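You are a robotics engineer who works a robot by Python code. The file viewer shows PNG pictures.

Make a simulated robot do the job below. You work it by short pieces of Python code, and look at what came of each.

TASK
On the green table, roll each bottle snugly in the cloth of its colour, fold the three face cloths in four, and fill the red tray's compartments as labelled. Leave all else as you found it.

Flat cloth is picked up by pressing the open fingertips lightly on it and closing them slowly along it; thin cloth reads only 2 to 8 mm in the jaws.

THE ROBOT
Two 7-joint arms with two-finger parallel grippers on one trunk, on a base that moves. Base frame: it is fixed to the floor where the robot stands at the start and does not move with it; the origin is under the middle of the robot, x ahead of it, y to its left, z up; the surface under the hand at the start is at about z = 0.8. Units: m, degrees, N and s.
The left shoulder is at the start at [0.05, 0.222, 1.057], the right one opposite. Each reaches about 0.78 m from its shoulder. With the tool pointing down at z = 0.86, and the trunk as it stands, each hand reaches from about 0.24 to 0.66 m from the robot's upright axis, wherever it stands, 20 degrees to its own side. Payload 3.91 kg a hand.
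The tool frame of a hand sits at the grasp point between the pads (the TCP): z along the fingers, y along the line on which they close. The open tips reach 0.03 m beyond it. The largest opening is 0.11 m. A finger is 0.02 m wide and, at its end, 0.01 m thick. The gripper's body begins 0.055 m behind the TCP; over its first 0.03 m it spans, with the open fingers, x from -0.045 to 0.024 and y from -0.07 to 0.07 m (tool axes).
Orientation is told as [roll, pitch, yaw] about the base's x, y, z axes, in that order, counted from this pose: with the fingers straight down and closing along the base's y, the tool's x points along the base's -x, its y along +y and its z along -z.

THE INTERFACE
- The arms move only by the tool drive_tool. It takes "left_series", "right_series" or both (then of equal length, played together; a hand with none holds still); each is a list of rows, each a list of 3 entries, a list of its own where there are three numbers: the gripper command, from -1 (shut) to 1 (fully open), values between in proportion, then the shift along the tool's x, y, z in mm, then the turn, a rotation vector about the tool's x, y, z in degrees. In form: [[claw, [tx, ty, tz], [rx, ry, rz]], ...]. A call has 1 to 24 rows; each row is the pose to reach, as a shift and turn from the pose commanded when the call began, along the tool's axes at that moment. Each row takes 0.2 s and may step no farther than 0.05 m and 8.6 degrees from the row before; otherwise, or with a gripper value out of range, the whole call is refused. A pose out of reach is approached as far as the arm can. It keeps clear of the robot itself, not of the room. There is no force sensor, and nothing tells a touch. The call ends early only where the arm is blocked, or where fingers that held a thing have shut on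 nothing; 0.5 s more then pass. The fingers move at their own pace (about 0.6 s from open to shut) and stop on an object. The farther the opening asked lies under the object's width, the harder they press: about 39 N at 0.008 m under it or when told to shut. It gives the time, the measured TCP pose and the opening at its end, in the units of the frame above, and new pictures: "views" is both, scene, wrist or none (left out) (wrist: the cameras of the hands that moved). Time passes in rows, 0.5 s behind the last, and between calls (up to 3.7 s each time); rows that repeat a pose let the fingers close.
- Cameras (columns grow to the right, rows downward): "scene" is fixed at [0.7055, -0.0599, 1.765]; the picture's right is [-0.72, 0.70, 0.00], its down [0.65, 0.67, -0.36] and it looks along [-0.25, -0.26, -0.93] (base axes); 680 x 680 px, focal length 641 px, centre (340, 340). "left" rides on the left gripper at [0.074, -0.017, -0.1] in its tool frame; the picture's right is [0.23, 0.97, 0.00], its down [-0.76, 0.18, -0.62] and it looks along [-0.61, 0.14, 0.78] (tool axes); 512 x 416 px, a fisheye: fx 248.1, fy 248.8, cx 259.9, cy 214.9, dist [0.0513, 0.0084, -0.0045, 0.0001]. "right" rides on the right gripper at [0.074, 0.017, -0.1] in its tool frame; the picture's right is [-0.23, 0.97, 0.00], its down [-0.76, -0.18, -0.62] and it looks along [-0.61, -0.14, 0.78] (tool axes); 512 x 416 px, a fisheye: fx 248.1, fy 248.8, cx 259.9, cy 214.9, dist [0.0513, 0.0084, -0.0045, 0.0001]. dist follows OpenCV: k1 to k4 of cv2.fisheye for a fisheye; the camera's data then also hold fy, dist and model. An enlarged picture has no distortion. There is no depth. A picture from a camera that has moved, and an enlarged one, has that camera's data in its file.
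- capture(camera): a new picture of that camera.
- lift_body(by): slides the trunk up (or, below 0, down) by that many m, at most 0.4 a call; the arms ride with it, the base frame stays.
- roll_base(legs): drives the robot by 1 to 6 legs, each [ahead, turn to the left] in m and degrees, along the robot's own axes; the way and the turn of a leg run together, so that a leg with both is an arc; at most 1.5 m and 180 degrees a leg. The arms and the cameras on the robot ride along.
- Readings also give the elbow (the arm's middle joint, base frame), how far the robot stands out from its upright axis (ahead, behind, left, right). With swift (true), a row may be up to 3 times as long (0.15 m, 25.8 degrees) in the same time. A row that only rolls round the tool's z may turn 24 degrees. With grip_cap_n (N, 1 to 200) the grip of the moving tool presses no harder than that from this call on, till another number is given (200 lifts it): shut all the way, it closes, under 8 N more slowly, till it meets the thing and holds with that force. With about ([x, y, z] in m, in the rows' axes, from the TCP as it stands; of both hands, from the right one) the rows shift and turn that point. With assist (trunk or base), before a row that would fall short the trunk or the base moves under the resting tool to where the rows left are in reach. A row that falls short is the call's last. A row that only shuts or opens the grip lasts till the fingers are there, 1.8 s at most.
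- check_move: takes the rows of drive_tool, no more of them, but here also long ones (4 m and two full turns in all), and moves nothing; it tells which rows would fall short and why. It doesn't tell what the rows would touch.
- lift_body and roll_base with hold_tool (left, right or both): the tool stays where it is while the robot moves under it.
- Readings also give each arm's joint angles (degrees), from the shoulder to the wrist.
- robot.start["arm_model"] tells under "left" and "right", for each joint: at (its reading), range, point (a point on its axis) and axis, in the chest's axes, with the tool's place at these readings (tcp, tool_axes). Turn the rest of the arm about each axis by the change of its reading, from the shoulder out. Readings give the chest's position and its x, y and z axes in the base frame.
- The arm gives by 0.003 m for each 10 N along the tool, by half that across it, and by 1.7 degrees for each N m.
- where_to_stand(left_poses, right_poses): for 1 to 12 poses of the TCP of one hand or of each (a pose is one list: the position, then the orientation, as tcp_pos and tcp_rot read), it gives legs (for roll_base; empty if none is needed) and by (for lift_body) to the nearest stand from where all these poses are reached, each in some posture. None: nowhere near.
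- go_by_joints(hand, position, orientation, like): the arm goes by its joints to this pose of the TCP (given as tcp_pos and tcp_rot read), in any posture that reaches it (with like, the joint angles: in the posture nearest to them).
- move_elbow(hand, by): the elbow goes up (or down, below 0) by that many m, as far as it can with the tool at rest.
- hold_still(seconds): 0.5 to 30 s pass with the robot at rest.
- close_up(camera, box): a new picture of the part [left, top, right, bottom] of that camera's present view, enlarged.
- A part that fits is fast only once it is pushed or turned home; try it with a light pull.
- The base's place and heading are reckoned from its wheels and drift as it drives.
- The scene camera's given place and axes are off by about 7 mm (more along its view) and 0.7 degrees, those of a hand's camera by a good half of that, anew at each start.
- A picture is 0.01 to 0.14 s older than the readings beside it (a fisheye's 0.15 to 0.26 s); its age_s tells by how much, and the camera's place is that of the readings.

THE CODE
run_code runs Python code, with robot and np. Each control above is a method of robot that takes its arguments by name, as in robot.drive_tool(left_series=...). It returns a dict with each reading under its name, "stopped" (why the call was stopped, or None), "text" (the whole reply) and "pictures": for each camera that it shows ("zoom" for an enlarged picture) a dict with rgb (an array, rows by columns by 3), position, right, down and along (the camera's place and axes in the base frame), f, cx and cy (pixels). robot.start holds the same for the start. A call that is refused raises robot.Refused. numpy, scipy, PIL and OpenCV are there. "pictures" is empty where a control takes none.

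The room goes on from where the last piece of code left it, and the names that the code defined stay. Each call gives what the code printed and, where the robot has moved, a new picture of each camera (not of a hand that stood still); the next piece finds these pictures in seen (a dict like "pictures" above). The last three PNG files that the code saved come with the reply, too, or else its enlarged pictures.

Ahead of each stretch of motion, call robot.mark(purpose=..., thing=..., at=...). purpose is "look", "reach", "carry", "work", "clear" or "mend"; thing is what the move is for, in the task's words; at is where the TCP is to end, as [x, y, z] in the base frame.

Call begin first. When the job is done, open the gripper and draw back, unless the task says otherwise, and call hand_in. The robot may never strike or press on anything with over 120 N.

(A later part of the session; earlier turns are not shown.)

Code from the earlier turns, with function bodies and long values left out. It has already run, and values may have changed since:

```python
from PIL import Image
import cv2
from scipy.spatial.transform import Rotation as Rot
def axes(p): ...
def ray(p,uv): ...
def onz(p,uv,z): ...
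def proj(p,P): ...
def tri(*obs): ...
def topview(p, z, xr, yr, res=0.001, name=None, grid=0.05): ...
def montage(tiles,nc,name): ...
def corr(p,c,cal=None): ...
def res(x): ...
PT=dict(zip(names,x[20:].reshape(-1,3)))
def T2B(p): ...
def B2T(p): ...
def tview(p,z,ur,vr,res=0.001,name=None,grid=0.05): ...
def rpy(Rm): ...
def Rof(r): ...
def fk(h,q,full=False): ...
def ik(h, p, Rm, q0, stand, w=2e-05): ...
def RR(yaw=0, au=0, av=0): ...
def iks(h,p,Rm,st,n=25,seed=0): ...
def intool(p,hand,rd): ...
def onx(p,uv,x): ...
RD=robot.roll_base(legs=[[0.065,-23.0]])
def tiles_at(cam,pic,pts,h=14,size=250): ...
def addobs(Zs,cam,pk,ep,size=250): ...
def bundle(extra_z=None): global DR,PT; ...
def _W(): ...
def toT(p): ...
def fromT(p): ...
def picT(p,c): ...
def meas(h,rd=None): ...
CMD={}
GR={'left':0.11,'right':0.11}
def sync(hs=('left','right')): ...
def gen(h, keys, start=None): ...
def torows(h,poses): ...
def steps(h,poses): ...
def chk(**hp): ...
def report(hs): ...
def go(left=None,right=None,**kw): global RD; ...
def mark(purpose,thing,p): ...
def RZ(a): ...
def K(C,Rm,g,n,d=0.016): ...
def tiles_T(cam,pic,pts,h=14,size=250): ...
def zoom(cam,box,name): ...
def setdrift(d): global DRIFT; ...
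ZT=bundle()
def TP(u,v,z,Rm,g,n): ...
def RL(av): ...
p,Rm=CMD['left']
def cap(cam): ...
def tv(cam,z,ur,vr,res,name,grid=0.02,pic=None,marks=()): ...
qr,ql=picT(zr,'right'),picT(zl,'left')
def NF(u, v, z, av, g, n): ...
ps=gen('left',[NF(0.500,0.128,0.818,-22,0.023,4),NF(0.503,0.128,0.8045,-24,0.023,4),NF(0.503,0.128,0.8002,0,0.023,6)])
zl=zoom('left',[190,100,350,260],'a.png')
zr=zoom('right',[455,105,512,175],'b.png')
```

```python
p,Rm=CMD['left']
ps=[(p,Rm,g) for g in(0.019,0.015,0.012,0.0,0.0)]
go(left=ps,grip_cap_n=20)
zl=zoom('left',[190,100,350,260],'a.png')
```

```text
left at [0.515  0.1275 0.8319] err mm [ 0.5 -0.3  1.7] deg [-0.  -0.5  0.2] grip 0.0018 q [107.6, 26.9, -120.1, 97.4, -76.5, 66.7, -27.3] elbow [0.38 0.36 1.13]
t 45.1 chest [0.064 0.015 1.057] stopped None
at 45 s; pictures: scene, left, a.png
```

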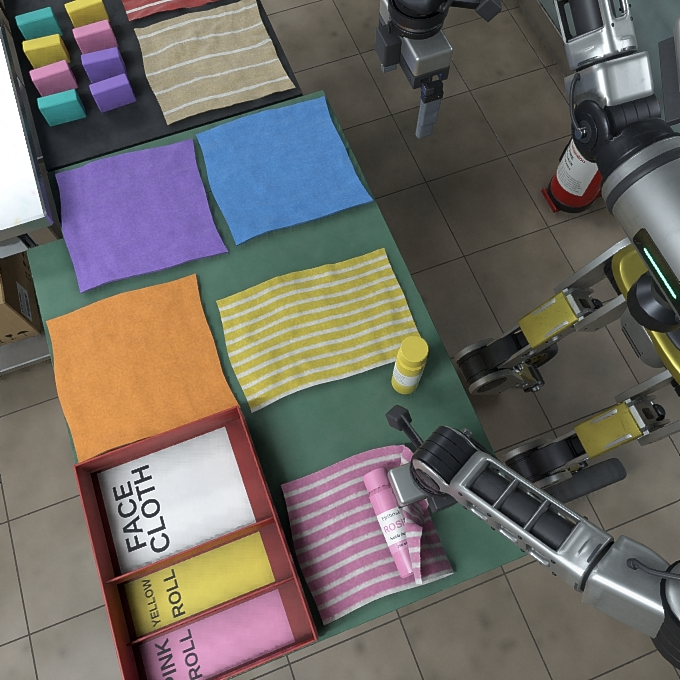

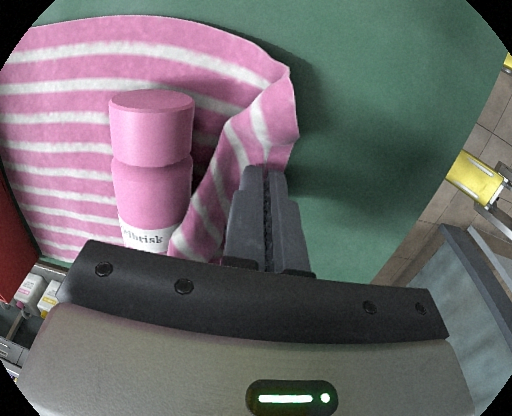

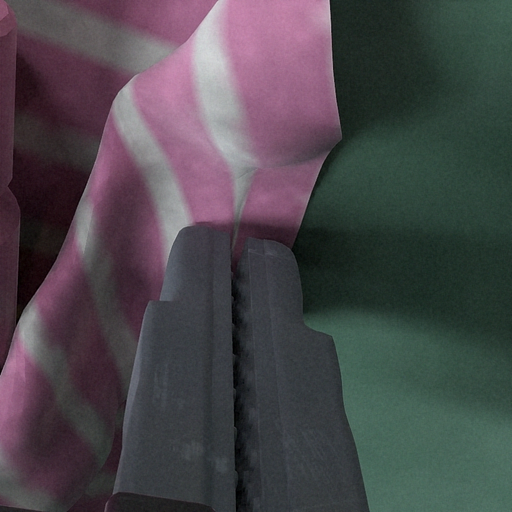

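```python
mark('mend','pink cloth',[0.434,0.087,0.836])
ps=gen('left',[([0.503,0.128,0.852],RR(97),0,3),([0.455,0.108,0.858],RR(135),0,6),([0.434,0.087,0.838],RR(176),0,7)])
chk(left=ps)
go(left=ps)
zr=zoom('right',[440,60,512,170],'b.png');
```

```text
left max step (np.float64(0.0104), np.float64(7.2), 16)
every row is in reach
left at [0.4346 0.0872 0.8382] err mm [0.6 0.2 0.2] deg [-0.  -0.2  0.1] grip 0.0018 q [118.2, 19.8, -127.2, 113.4, -73.0, 56.7, 75.7] elbow [0.37 0.32 1.18]
t 48.7 chest [0.064 0.015 1.057] stopped None
at 49 s; pictures: scene, left, b.png
```

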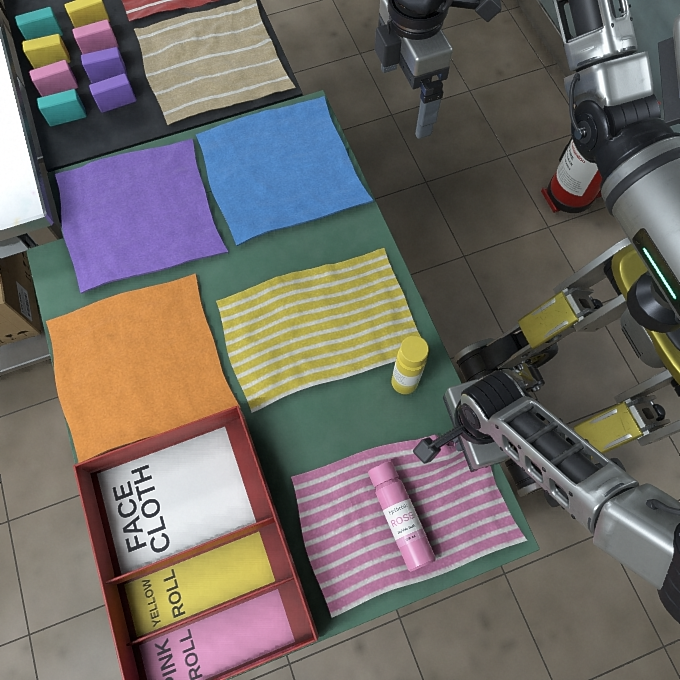

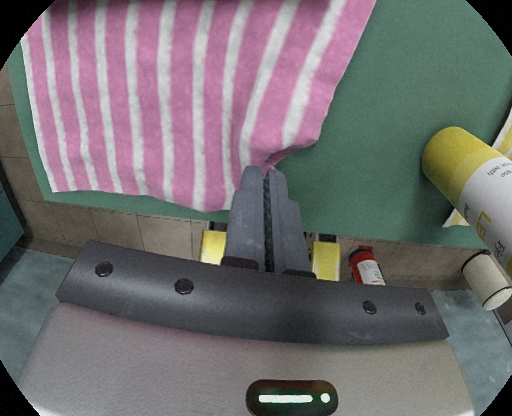

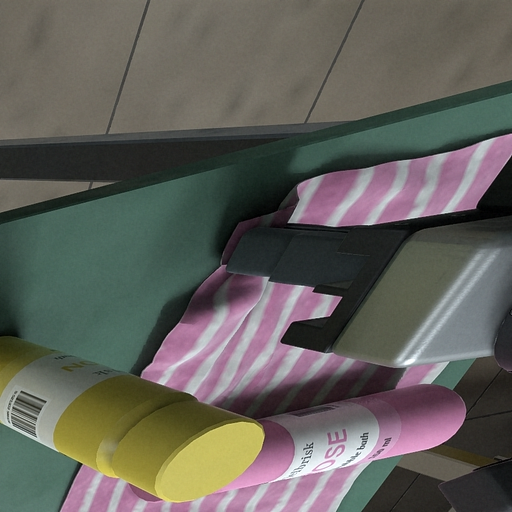

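```python
p,Rm=CMD['left']
mark('clear','pink cloth',p+[0,0,0.04])
ps=[(p+[0,-0.005,-0.002],Rm,0.014),(p+[0,-0.013,-0.002],Rm,0.03)]
GR['left']=0.03
ps+=gen('left',[(p+[0,-0.010,0.03],Rm,0.034,3)],start=ps[-1][:2])
go(left=ps)
mark('mend','pink bottle',[0.555,0.155,0.9])
go(left=gen('left',[([0.49,0.13,0.905],RR(135),0.05,4),([0.55,0.155,0.90],RR(90),0.06,4)]))
tv('left',ZT+0.002,(0.36,0.72),(0.02,0.30),0.0005,'a.png')
tv('left',ZT+0.022,(0.36,0.72),(0.02,0.30),0.0005,'b.png')
```

```text
left at [0.4341 0.0767 0.8682] err mm [ 0.1 -0.3  0.2] deg [-0.  -0.2  0. ] grip 0.0328 q [121.6, 19.2, -124.4, 112.6, -68.1, 59.8, 74.3] elbow [0.36 0.32 1.2 ]
t 50.3 chest [0.064 0.015 1.056] stopped None
Traceback (most recent call last):
  File "code41", line 9, in <module>
    go(left=gen('left',[([0.49,0.13,0.905],RR(135),0.05,4),([0.55,0.155,0.90],RR(90),0.06,4)]))
    ~~^^^^^^^^^^^^^^^^^^^^^^^^^^^^^^^^^^^^^^^^^^^^^^^^^^^^^^^^^^^^^^^^^^^^^^^^^^^^^^^^^^^^^^^^^
  File "code15", line 43, in go
    RD=robot.drive_tool(**{h+'_series':torows(h,ps) for h,ps in hp.items()},**kw)
Refused: row 1 steps farther than a row can; nothing moved
at 50 s; pictures: scene, left
```

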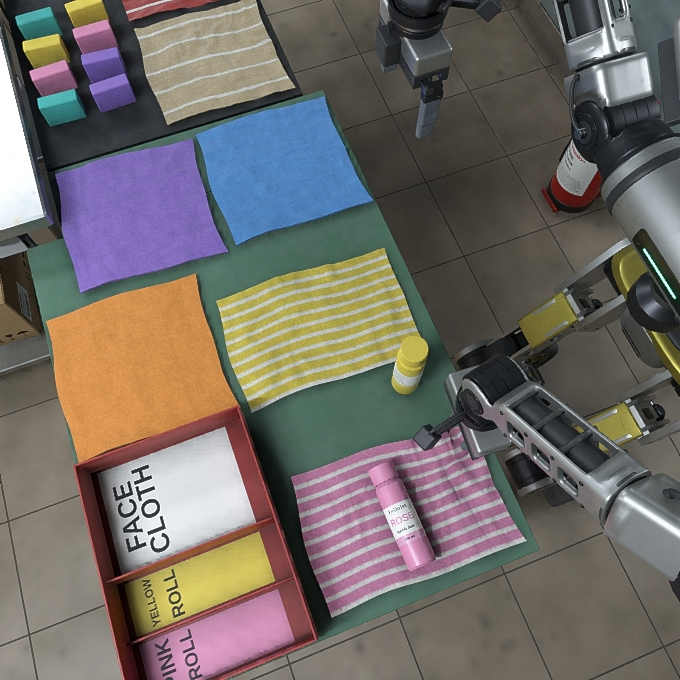

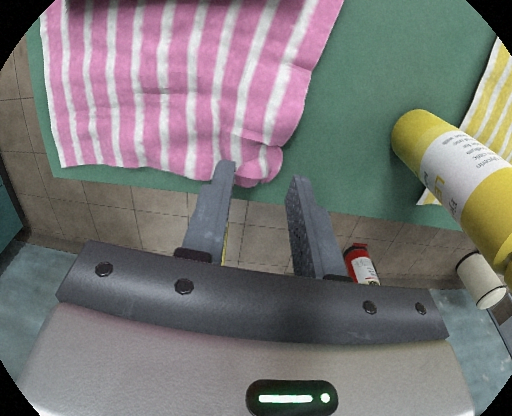

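```python
print(CMD['left'],GR,RD['clock'])
zl=zoom('left',[190,90,330,230],'a.png'); zr=zoom('right',[440,60,512,150],'b.png')
tv('scene',ZT+0.022,(0.38,0.74),(0.0,0.30),0.0005,'c.png')
```

```text
(array([0.434, 0.077, 0.868]), array([[ 0.9976, -0.0698,  0.    ],
       [-0.0698, -0.9976,  0.    ],
       [-0.    , -0.    , -1.    ]])) {'left': 0.034, 'right': 0.11} 50.3
at 50 s; pictures: a.png, b.png, c.png
```

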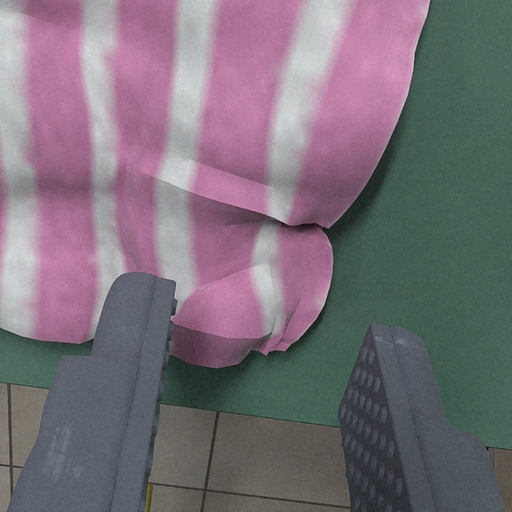

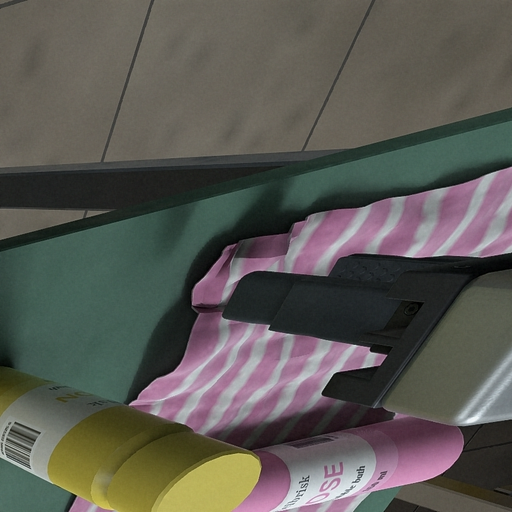

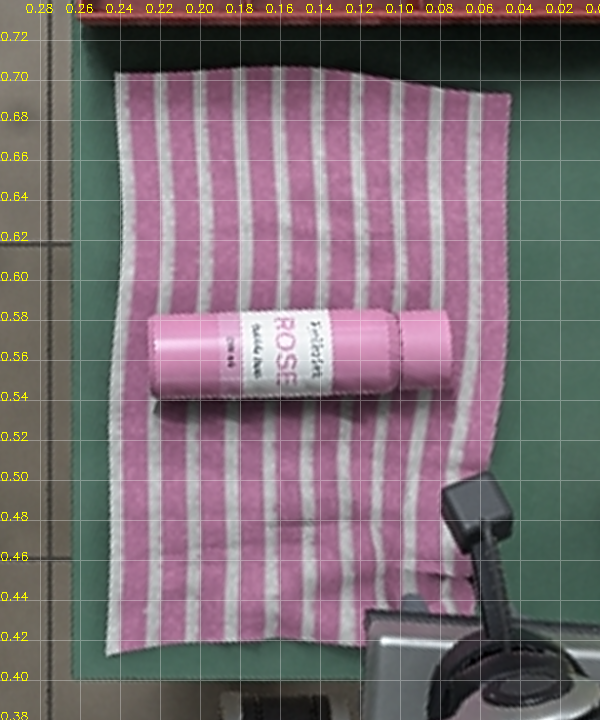

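```python
_gen=gen
def gen(h,keys,start=None):
    keys=[list(k) for k in keys]; s0=start or CMD[h]
    for _ in range(40):
        ps=_gen(h,keys,start); P=[tuple(s0[:2])+(0,)]+ps; bad=None
        for i,(a,b) in enumerate(zip(P,P[1:])):
            if np.linalg.norm(a[0]-b[0])>0.047 or np.degrees(Rot.from_matrix(a[1].T@b[1]).magnitude())>8.4: bad=i;break
        if bad is None: return ps
        keys[int(np.searchsorted(np.cumsum([k[3] for k in keys]),bad+1))][3]+=1
    raise ValueError
mark('mend','pink bottle',[0.562,0.150,0.843])
ps=gen('left',[([0.49,0.12,0.90],RR(135),0.05,5),([0.558,0.150,0.892],RR(92),0.062,6)])
go(left=ps)
tv('left',ZT+0.002,(0.36,0.72),(0.02,0.30),0.0005,'a.png')
tv('left',ZT+0.023,(0.46,0.66),(0.02,0.30),0.0004,'b.png')
```

```text
left at [0.5581 0.1497 0.8923] err mm [ 0.1 -0.3  0.3] deg [ 0.3  0.2 -0.1] grip 0.0619 q [109.9, 27.7, -114.6, 86.2, -71.0, 77.2, -35.8] elbow [0.37 0.36 1.14]
t 53.2 chest [0.064 0.015 1.057] stopped None
at 53 s; pictures: scene, left, a.png, b.png
```

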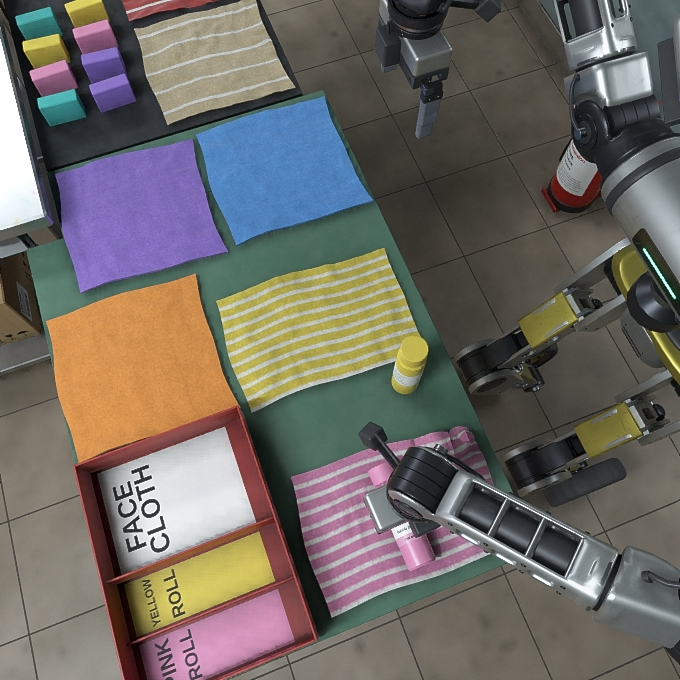

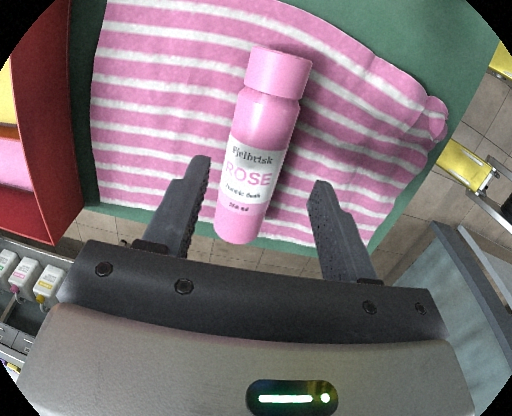

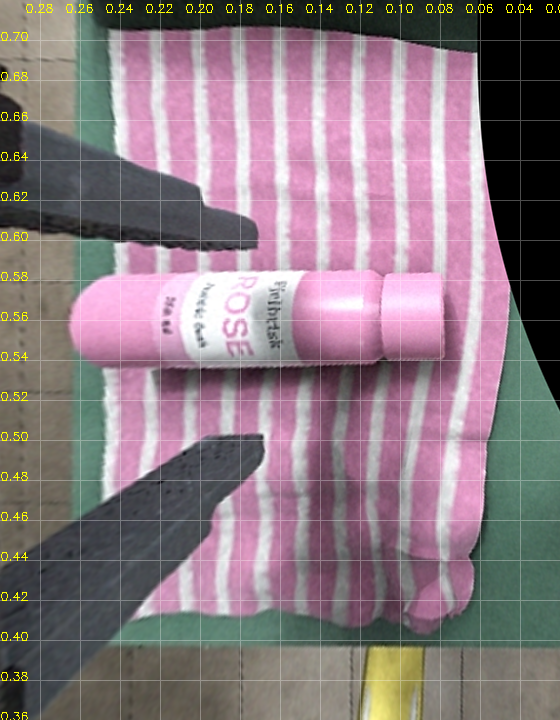

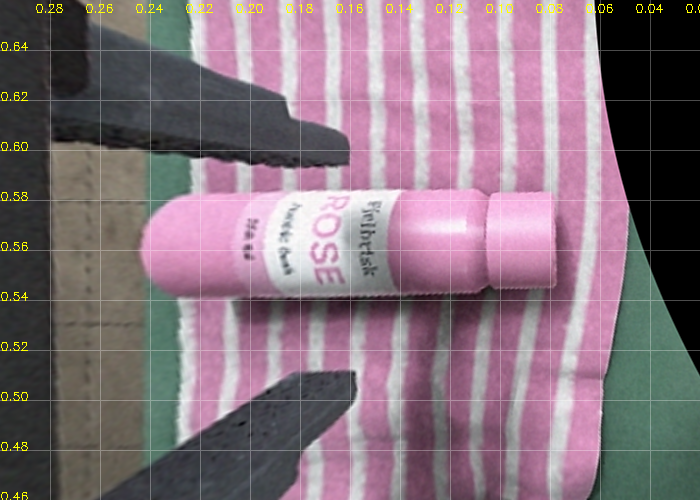

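```python
ps=gen('left',[([0.563,0.151,0.841],RR(91),0.056,5)]); ps+=[(ps[-1][0],ps[-1][1],0.0)]
go(left=ps,grip_cap_n=15)
assert 0.036<RD['left_grip_width']<0.046
mark('mend','pink bottle',[0.526,0.147,0.841])
ps=gen('left',[([0.558,0.150,0.851],RR(91),0,2),([0.532,0.147,0.851],RR(90),0,3),([0.526,0.147,0.8412],RR(89.5),0,3)])
p,Rm,_=ps[-1]; ps+=[(p,Rm,0.046),(p,Rm,0.051),(p,Rm,0.055)]
GR['left']=0.055
ps+=gen('left',[(p+[0,0,0.045],Rm,0.055,4)],start=(p,Rm))
go(left=ps)
def LH(lean=15,av=0,yaw=0): return RZ(yaw)@RR(90,-lean,av)
def RH(lean=15,av=0,yaw=0): return RZ(yaw)@RR(-90,lean,av)
mark('reach','pink cloth',[0.44,0.235,0.83])
go(left=gen('left',[TP(0.48,0.19,0.866,LH(8),0.045,4),TP(0.441,0.222,0.835,LH(),0.038,5)]))
```

```text
left at [0.5635 0.1509 0.841 ] err mm [ 0.5 -0.1  0. ] deg [0.1 0.1 0.1] grip 0.0408 q [105.2, 26.6, -117.8, 84.8, -73.7, 71.2, -36.8] elbow [0.38 0.36 1.12]
t 55.7 chest [0.064 0.015 1.056] stopped None
left at [0.5257 0.147  0.8863] err mm [-0.3  0.   0.1] deg [-0.  -0.1 -0.1] grip 0.0549 q [111.4, 30.9, -115.2, 95.8, -72.7, 75.0, -32.2] elbow [0.36 0.38 1.14]
t 59.6 chest [0.064 0.015 1.056] stopped None
left at [0.4407 0.2292 0.8635] err mm [-0.3 -0.6 -0.5] deg [-0.  -0.3 -0.2] grip 0.0369 q [112.2, 62.7, -118.1, 119.6, -75.8, 66.0, -39.4] elbow [0.26 0.49 1.1 ]
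t 61.9 chest [0.064 0.015 1.056] stopped None
at 62 s; pictures: scene, left
```

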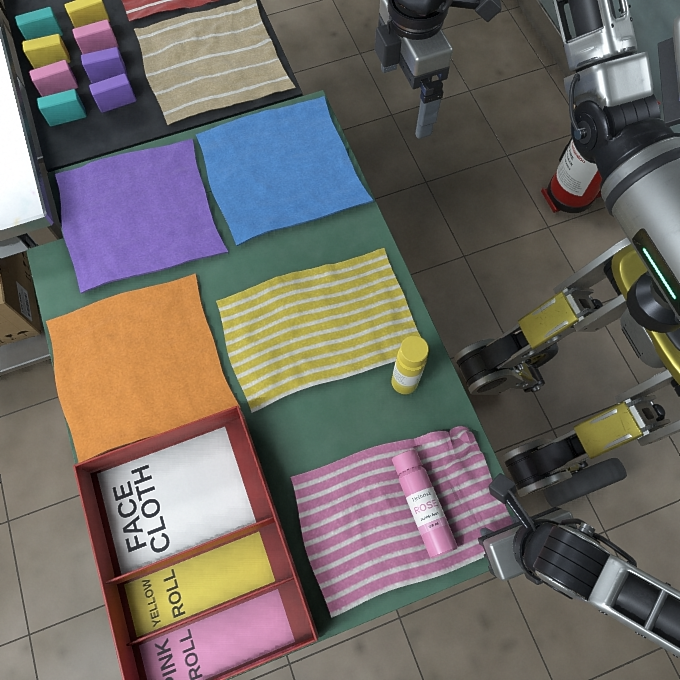

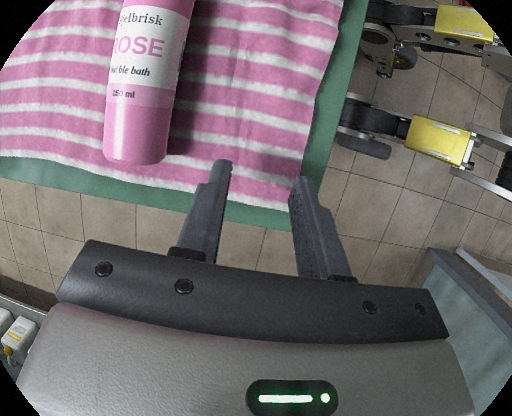

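```python
def stand():
    c=toT(RD['chest position']); ax=_W()[0]@np.array(RD['chest axes'][0]); return (c[0],c[1],np.degrees(np.arctan2(ax[1],ax[0])),c[2])
st=stand(); print(st)
q0=np.array(RD['right_joint angles'])
pg=np.array([0.45,-0.20,1.03]); Rq=RR(-90,45)
q1,e,pts=ik('right',pg,Rq,np.array([105,60,-100,110,-50,60,-60.]),st); print(q1.round(),e,pts[3])
Rc=RZ(st[2]); o=np.array([st[0],st[1],st[3]])
for s_ in np.linspace(0,1,11):
    a,b,pp=fk('right',q0+(q1-q0)*s_,True); print(round(s_,1),(Rc@a+o).round(3),(Rc@b[:,2]).round(2),(Rc@pp[3]+o).round(2))
```

```text
(np.float64(0.06374984330098812), np.float64(0.014965885625885925), np.float64(0.12598151824747217), np.float64(1.0563))
[113.  73. -96. 108. -43.  75. -54.] 2.38608198626457e-06 [ 0.2138 -0.4855  1.0958]
0.0 [ 0.374 -0.331  1.104] [-0.  0. -1.] [ 0.12 -0.45  1.23]
0.1 [ 0.369 -0.353  1.094] [ 0.05  0.13 -0.99] [ 0.1  -0.47  1.2 ]
0.2 [ 0.368 -0.365  1.079] [ 0.1   0.27 -0.96] [ 0.08 -0.48  1.17]
0.3 [ 0.372 -0.367  1.063] [ 0.14  0.39 -0.91] [ 0.08 -0.49  1.14]
0.4 [ 0.382 -0.358  1.048] [ 0.16  0.51 -0.85] [ 0.08 -0.5   1.11]
0.5 [ 0.395 -0.34   1.036] [ 0.16  0.6  -0.78] [ 0.1  -0.5   1.09]
0.6 [ 0.41  -0.315  1.029] [ 0.14  0.67 -0.73] [ 0.12 -0.51  1.07]
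0.7 [ 0.424 -0.286  1.026] [ 0.11  0.72 -0.69] [ 0.14 -0.5   1.06]
0.8 [ 0.436 -0.255  1.026] [ 0.06  0.74 -0.67] [ 0.17 -0.5   1.06]
0.9 [ 0.444 -0.225  1.028] [ 0.03  0.73 -0.68] [ 0.19 -0.49  1.08]
1.0 [ 0.45 -0.2   1.03] [ 0.    0.71 -0.71] [ 0.21 -0.49  1.1 ]
at 62 s; pictures: none, as the robot has not moved
```

```python
YB=B2T(PT['capY']); CY=np.array([YB[0],YB[1],ZT+0.075]); Ry=RR(-90,70)
pg=CY-0.12*Ry[:,2]
q1,e,pts=ik('right',pg,Ry,np.array([95,55,-95,105,-35,55,-70.]),st); print(pg,q1.round(),e,pts[3])
lo=[]
for s_ in np.linspace(0,1,11):
    a,b,pp=fk('right',q0+(q1-q0)*s_,True); lo.append(Rc@a+o)
print(np.array(lo).round(3))
assert np.array(lo)[:,2].min()>0.91 and np.array(lo)[:,1].max()<-0.14
mark('reach','yellow bottle',CY-0.016*Ry[:,2])
RD=robot.go_by_joints(hand='right',position=[float(x) for x in fromT(pg)],orientation=[float(x) for x in rpy(_W()[0].T@Ry)],like=[float(x) for x in q1])
CMD['right']=(pg,Ry); report(['right','left'])
zb=zoom('right',[170,40,370,240],'a.png'); q=picT(zb,'right'); im=zb['rgb'].copy()
for zz in(ZT,YB[2]):
    c=np.array([[YB[0]+r_*np.cos(a),YB[1]+r_*np.sin(a),zz] for a in np.linspace(0,6.3,24) for r_ in[0.021 if zz==ZT else 0.019]])
    for u,v in proj(q,c): cv2.circle(im,(int(u),int(v)),1,(255,0,0),-1)
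Image.fromarray(im).save('a.png')
```

```text
[ 0.4761 -0.1482  0.9172] [ 82.  69. -94. 105. -23.  52. -88.] 6.2668291154983854e-06 [ 0.2367 -0.4784  1.0375]
[[ 0.374 -0.331  1.104]
 [ 0.376 -0.345  1.082]
 [ 0.381 -0.35   1.059]
 [ 0.391 -0.346  1.035]
 [ 0.404 -0.333  1.013]
 [ 0.419 -0.312  0.993]
 [ 0.435 -0.285  0.976]
 [ 0.449 -0.252  0.961]
 [ 0.462 -0.217  0.947]
 [ 0.47  -0.181  0.933]
 [ 0.476 -0.148  0.917]]
right at [ 0.4763 -0.1483  0.917 ] err mm [ 0.2 -0.  -0.2] deg [-0.1 -0.  -0.2] grip 0.11 q [78.4, 69.5, -90.0, 105.0, -25.0, 52.7, -86.6] elbow [ 0.23 -0.48  1.03]
left at [0.4409 0.2292 0.8637] err mm [-0.1 -0.6 -0.3] deg [ 0.1 -0.3 -0.2] grip 0.0369 q [112.8, 62.5, -118.9, 119.5, -75.6, 65.7, -39.4] elbow [0.26 0.49 1.11]
t 65.7 chest [0.064 0.015 1.057] stopped None
at 66 s; pictures: scene, right, a.png
```

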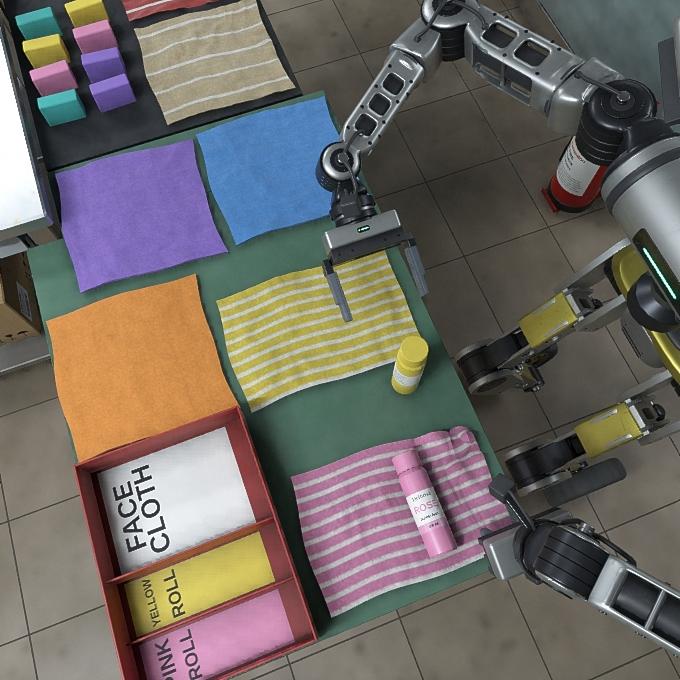

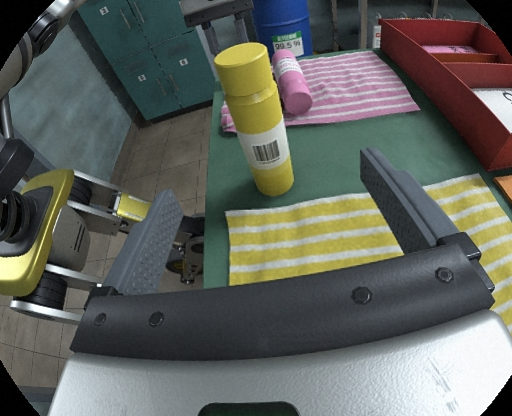

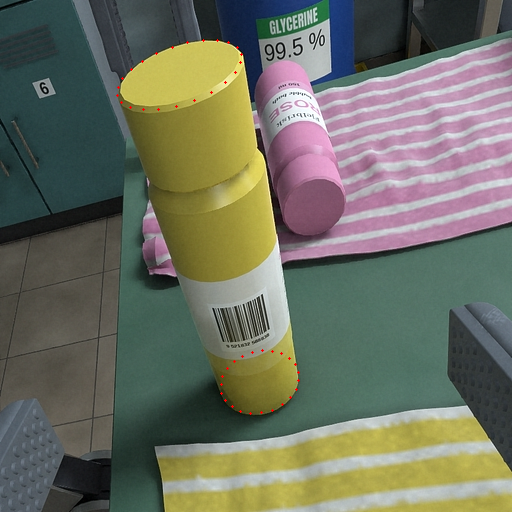

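```python
ps=gen('right',[K(CY,Ry,0.062,7)]); ps+=[(ps[-1][0],Ry,0.0)]
go(right=ps,grip_cap_n=15)
assert 0.036<RD['right_grip_width']<0.046
Rl=RZ(-1)@RR(-90,-20)
mark('carry','yellow bottle',K([0.535,-0.172,0.823],Rl,0,0)[0])
ps=gen('right',[K([0.48,-0.05,0.908],RR(-90,62),0,4),K([0.52,-0.14,0.90],RR(-90,12),0,8),K([0.535,-0.172,0.845],Rl,0,6),K([0.535,-0.172,0.8233],Rl,0,5)])
chk(right=ps)
go(right=ps)
```

```text
right at [ 0.476  -0.0503  0.882 ] err mm [-0.1  0.2  0.3] deg [-0.2  0.2  0.2] grip 0.0408 q [75.8, 55.8, -93.2, 107.3, -30.3, 36.5, -82.4] elbow [ 0.29 -0.44  1.01]
t 69.9 chest [0.064 0.015 1.057] stopped None
right max step (np.float64(0.0137), np.float64(7.34), 23)
every row is in reach
right at [ 0.5355 -0.1673  0.8386] err mm [ 0.4 -0.8  0.3] deg [ 0.1 -0.   0.1] grip 0.0408 q [110.1, 23.7, -126.2, 91.7, -80.6, 80.5, -28.4] elbow [ 0.38 -0.31  1.14]
t 74.8 chest [0.064 0.015 1.056] stopped None
at 75 s; pictures: scene, right
```

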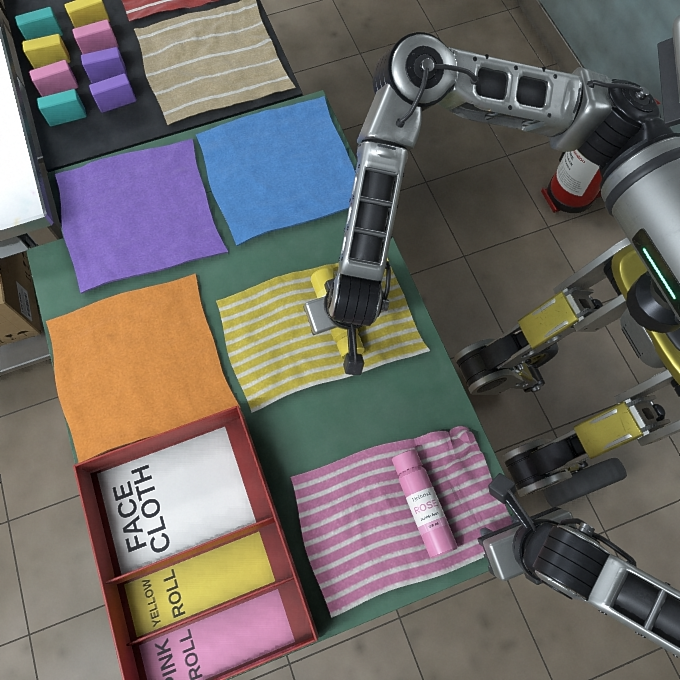

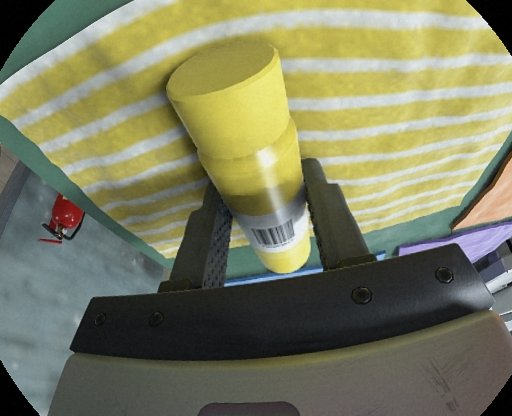

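```python
p,Rm=CMD['right']
mark('clear','yellow bottle',p+[0,0,0.045])
ps=[(p,Rm,0.046),(p,Rm,0.051),(p,Rm,0.055)]
GR['right']=0.055
ps+=gen('right',[(p+[0,0.008,0.047],RZ(-1)@RR(-90,-16),0.055,5)])
go(right=ps)
mark('reach','pink cloth',[0.44,0.07,0.83])
pr=gen('right',[TP(0.49,-0.07,0.875,RH(2),0.045,5),TP(0.441,0.078,0.835,RH(18),0.038,8)])
pl=_gen('left',[TP(0.438,0.226,0.83,LH(18),0.038,len(pr))])
chk(left=pl,right=pr)
go(left=pl,right=pr)
tv('left',ZT+0.002,(0.38,0.58),(0.12,0.28),0.0003,'a.png',grid=0.01)
tv('right',ZT+0.002,(0.38,0.58),(0.02,0.18),0.0003,'b.png',grid=0.01)
```

```text
right at [ 0.5358 -0.1586  0.8856] err mm [ 0.7 -0.1  0.3] deg [-0.1  0.3  0.1] grip 0.0549 q [114.3, 26.0, -122.0, 92.1, -76.2, 83.7, -31.3] elbow [ 0.37 -0.32  1.16]
t 77.3 chest [0.064 0.015 1.056] stopped None
left max step (np.float64(0.0006), np.float64(0.23), 13)
right max step (np.float64(0.0213), np.float64(4.16), 13)
every row is in reach
left at [0.4379 0.2352 0.8583] err mm [-0.1 -0.1 -0.2] deg [-0.2 -0.2 -0.2] grip 0.0369 q [111.3, 65.7, -118.6, 119.5, -74.4, 64.1, -43.1] elbow [0.25 0.5  1.1 ]
right at [0.4412 0.0685 0.8635] err mm [ 0.2 -0.3 -0. ] deg [-0.  -0.2 -0.1] grip 0.0374 q [106.3, 14.3, -109.8, 104.1, -76.2, 53.5, -5.6] elbow [ 0.4  -0.26  1.13]
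t 80.4 chest [0.064 0.015 1.056] stopped None
at 80 s; pictures: scene, right, left, a.png, b.png
```

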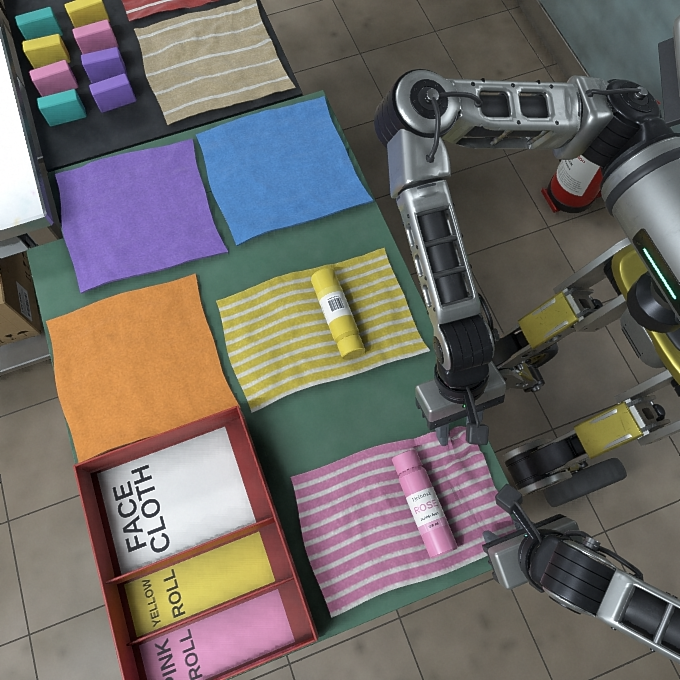

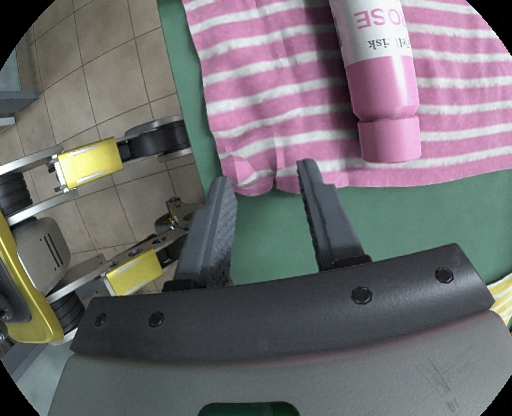

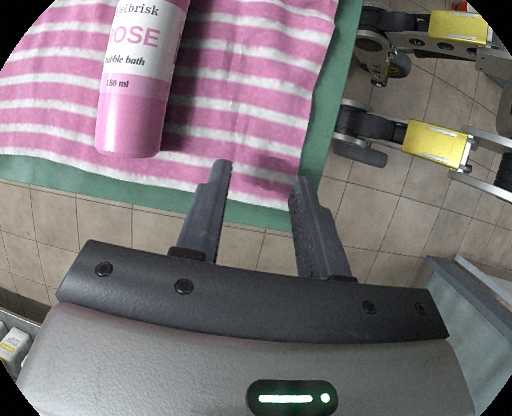

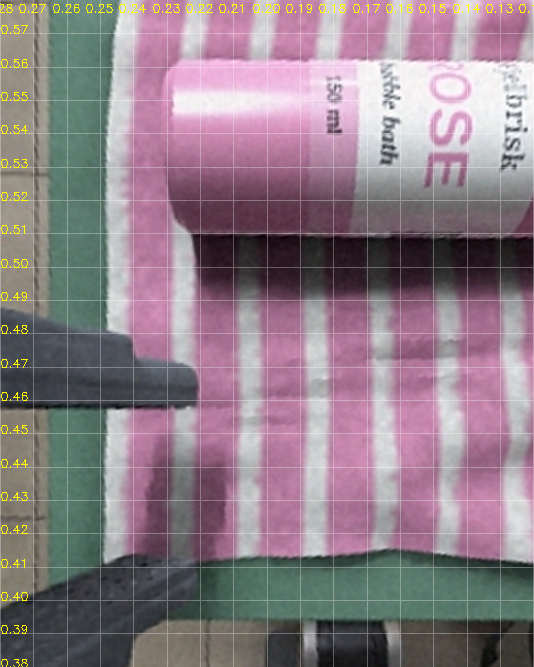

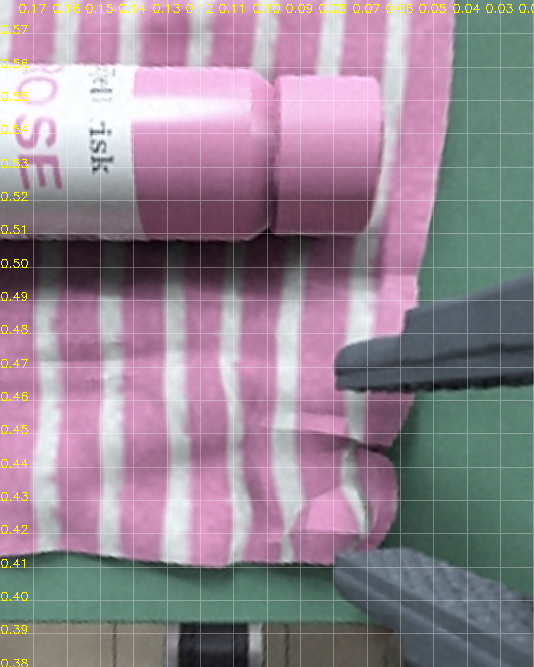

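```python
pl=gen('left',[TP(0.440,0.224,0.8022,LH(18),0.036,6)]); pr=gen('right',[TP(0.440,0.083,0.8022,RH(18),0.036,6)])
go(left=pl,right=pr)
```

```text
left at [0.4405 0.2327 0.8329] err mm [ 0.5 -0.6  2.2] deg [-0.  -0.1 -0. ] grip 0.0359 q [107.6, 64.2, -119.6, 118.3, -77.2, 60.6, -42.8] elbow [0.25 0.5  1.09]
right at [0.4404 0.0735 0.8328] err mm [ 0.4 -0.2  2.1] deg [ 0.2 -0.2 -0.1] grip 0.0364 q [103.0, 12.5, -112.3, 102.9, -80.0, 50.4, -4.2] elbow [ 0.4  -0.25  1.12]
t 82.6 chest [0.063 0.015 1.056] stopped None
at 83 s; pictures: scene, right, left
```

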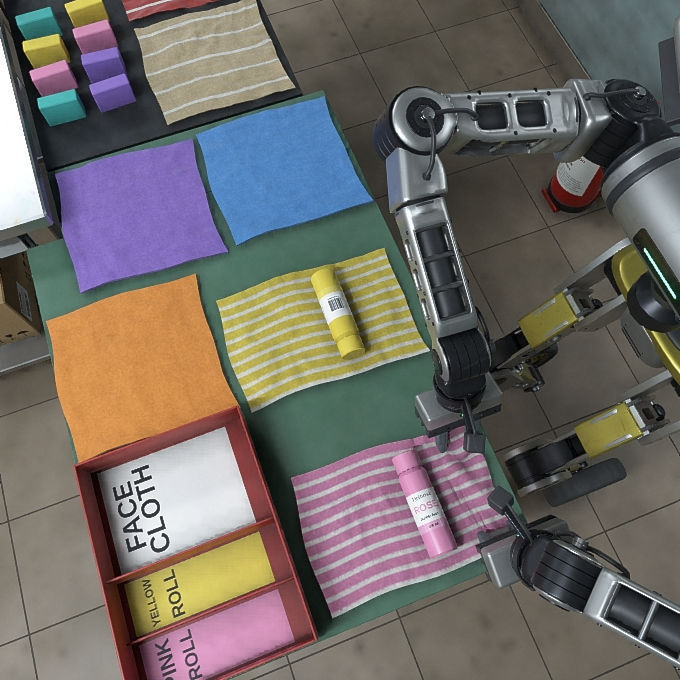

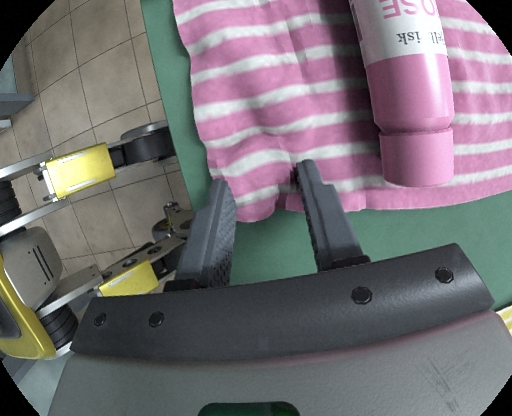

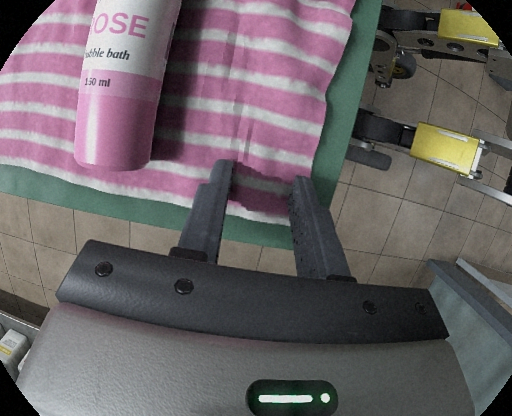

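```python
def closing(h,dvec,g0=0.036,dz=0.0):
    p,Rm=CMD[h]; dvec=np.array(dvec,float); up=np.array([0,0,dz])
    gs=list(np.arange(g0-0.004,0.0115,-0.004))
    ps=[(p+dvec*(g0-g)/g0+up,Rm,float(g)) for g in gs]
    return ps+[(p+dvec*0.92+up,Rm,0.0),(p+dvec+up,Rm,0.0),(p+dvec+up,Rm,0.0)]
mark('work','pink cloth',[0.455,0.233,0.832])
go(left=closing('left',[0.014,0,0],dz=0.0007),right=closing('right',[0.014,0,0],dz=0.0007),grip_cap_n=20)
zoom('left',[180,90,380,290],'a.png');zoom('right',[160,90,360,290],'b.png');
```

```text
left at [0.4546 0.2327 0.833 ] err mm [ 0.6 -0.5  1.6] deg [-0.1 -0.1  0.2] grip 0.0018 q [106.7, 62.3, -118.7, 115.0, -75.8, 60.6, -44.5] elbow [0.26 0.49 1.09]
right at [0.4541 0.0733 0.8329] err mm [ 0.1 -0.5  1.5] deg [-0.1  0.1 -0.1] grip 0.0023 q [102.0, 12.4, -111.6, 99.5, -78.2, 51.9, -7.8] elbow [ 0.4  -0.25  1.11]
t 85.1 chest [0.063 0.015 1.056] stopped None
at 85 s; pictures: scene, right, left, a.png, b.png
```

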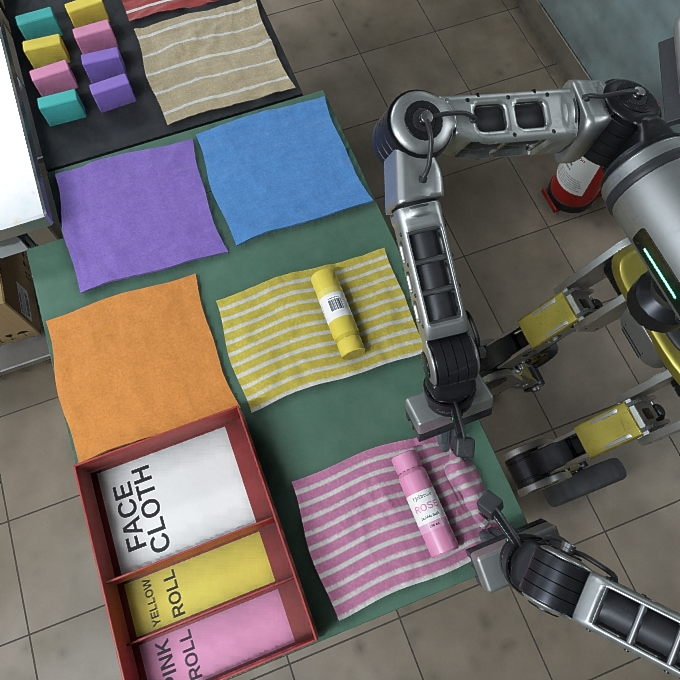

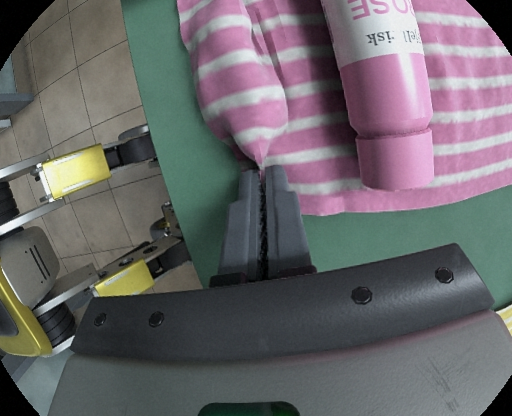

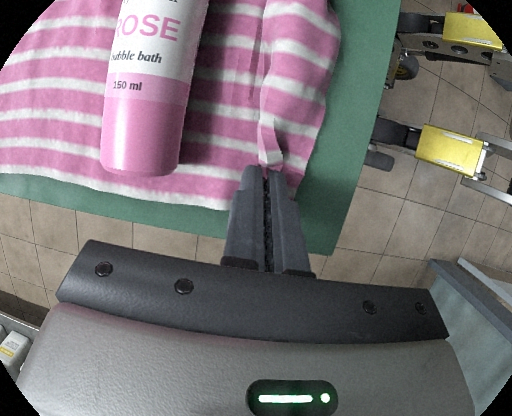

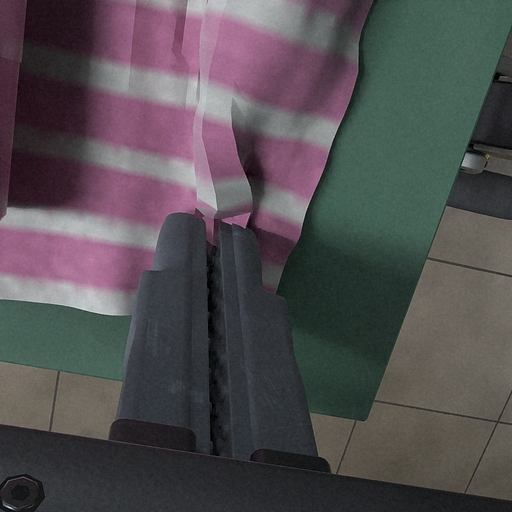

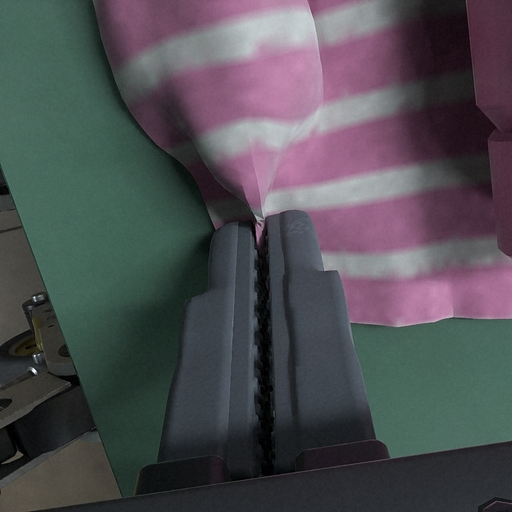

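```python
def both(path,vl,vr,lean=18,yaw=0):
    # path: (u,z,av,g,n) of the finger tips
    return dict(left=_gen('left',[TP(u,vl,z,LH(lean,av,yaw),g,n) for u,z,av,g,n in path]),right=_gen('right',[TP(u,vr,z,RH(lean,av,yaw),g,n) for u,z,av,g,n in path]))
mark('work','pink cloth',[0.57,0.233,0.877])
pp=both([(0.461,0.828,0,0,4),(0.49,0.853,6,0,4),(0.528,0.858,13,0,4),(0.563,0.850,16,0,5)],0.224,0.083)
chk(**pp)
go(**pp)
zoom('left',[150,20,410,280],'a.png');zoom('right',[130,20,390,280],'b.png');
```

```text
left max step (np.float64(0.0115), np.float64(2.02), 17)
right max step (np.float64(0.0115), np.float64(2.02), 17)
every row is in reach
left at [0.5712 0.2333 0.8778] err mm [0.3 0.  0.4] deg [-0.  -0.2 -0.1] grip 0.0018 q [101.8, 36.9, -113.2, 67.0, -51.7, 85.5, -64.1] elbow [0.36 0.4  1.1 ]
right at [0.5711 0.0735 0.8776] err mm [ 0.2 -0.3  0.2] deg [ 0.1 -0.3 -0. ] grip 0.0023 q [93.8, -0.7, -100.3, 47.3, -56.3, 82.3, -42.8] elbow [ 0.41 -0.18  1.07]
t 89.0 chest [0.064 0.015 1.057] stopped None
at 89 s; pictures: scene, right, left, a.png, b.png
```

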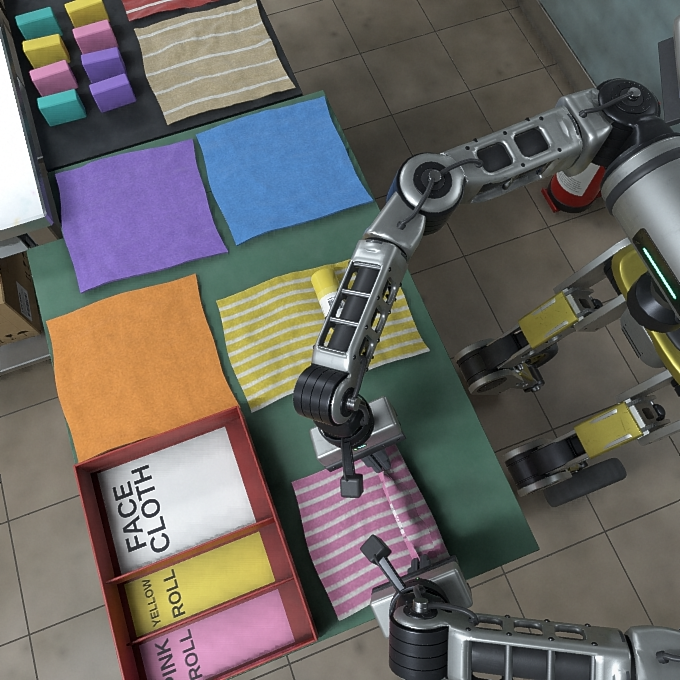

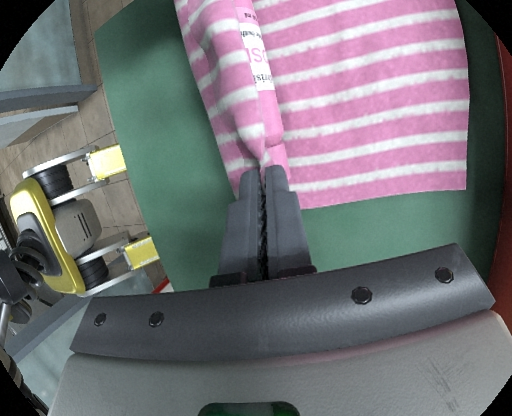

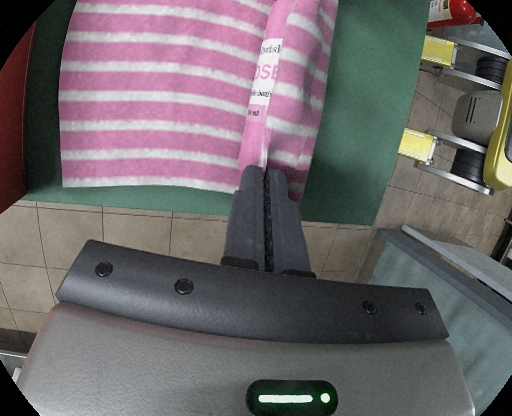

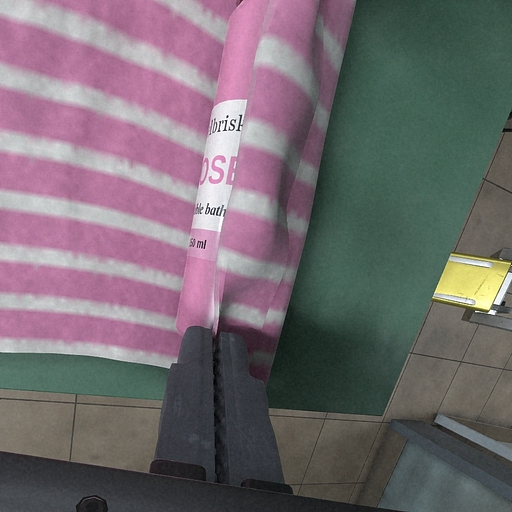

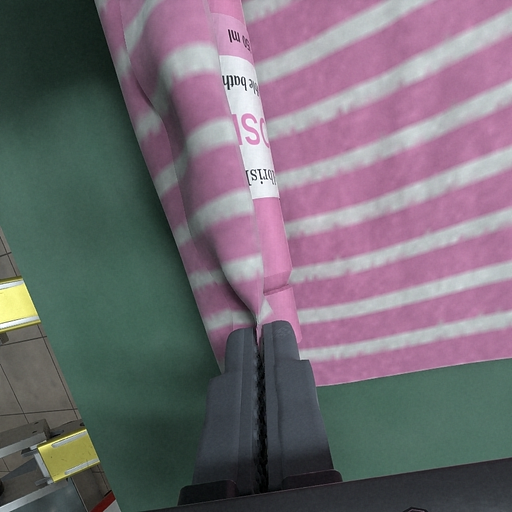

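```python
mark('clear','pink cloth',[0.585,0.233,0.915])
pp=both([(0.569,0.849,16,0.014,1),(0.575,0.848,16,0.026,1),(0.577,0.848,15,0.032,1),(0.582,0.866,10,0.04,3),(0.572,0.888,2,0.05,3)],0.224,0.083)
chk(**pp)
go(**pp)
zl=zoom('left',[150,0,410,260],'a.png');zr=zoom('right',[130,0,390,260],'b.png');zs=zoom('scene',[320,420,500,600],'c.png')
```

```text
left max step (np.float64(0.0105), np.float64(3.03), 9)
right max step (np.float64(0.0105), np.float64(3.03), 9)
every row is in reach
left at [0.5737 0.2328 0.9167] err mm [ 0.7 -0.4  0.2] deg [-0.2  0.1 -0.2] grip 0.0499 q [108.8, 44.3, -111.8, 80.8, -58.6, 76.2, -59.7] elbow [0.33 0.43 1.12]
right at [0.5738 0.0734 0.9163] err mm [ 0.8 -0.3 -0.2] deg [-0.2  0.1  0.1] grip 0.0502 q [102.6, 5.2, -103.4, 63.8, -61.2, 71.4, -35.7] elbow [ 0.41 -0.21  1.12]
t 91.3 chest [0.064 0.015 1.056] stopped None
at 91 s; pictures: scene, right, left, a.png, b.png, c.png
```

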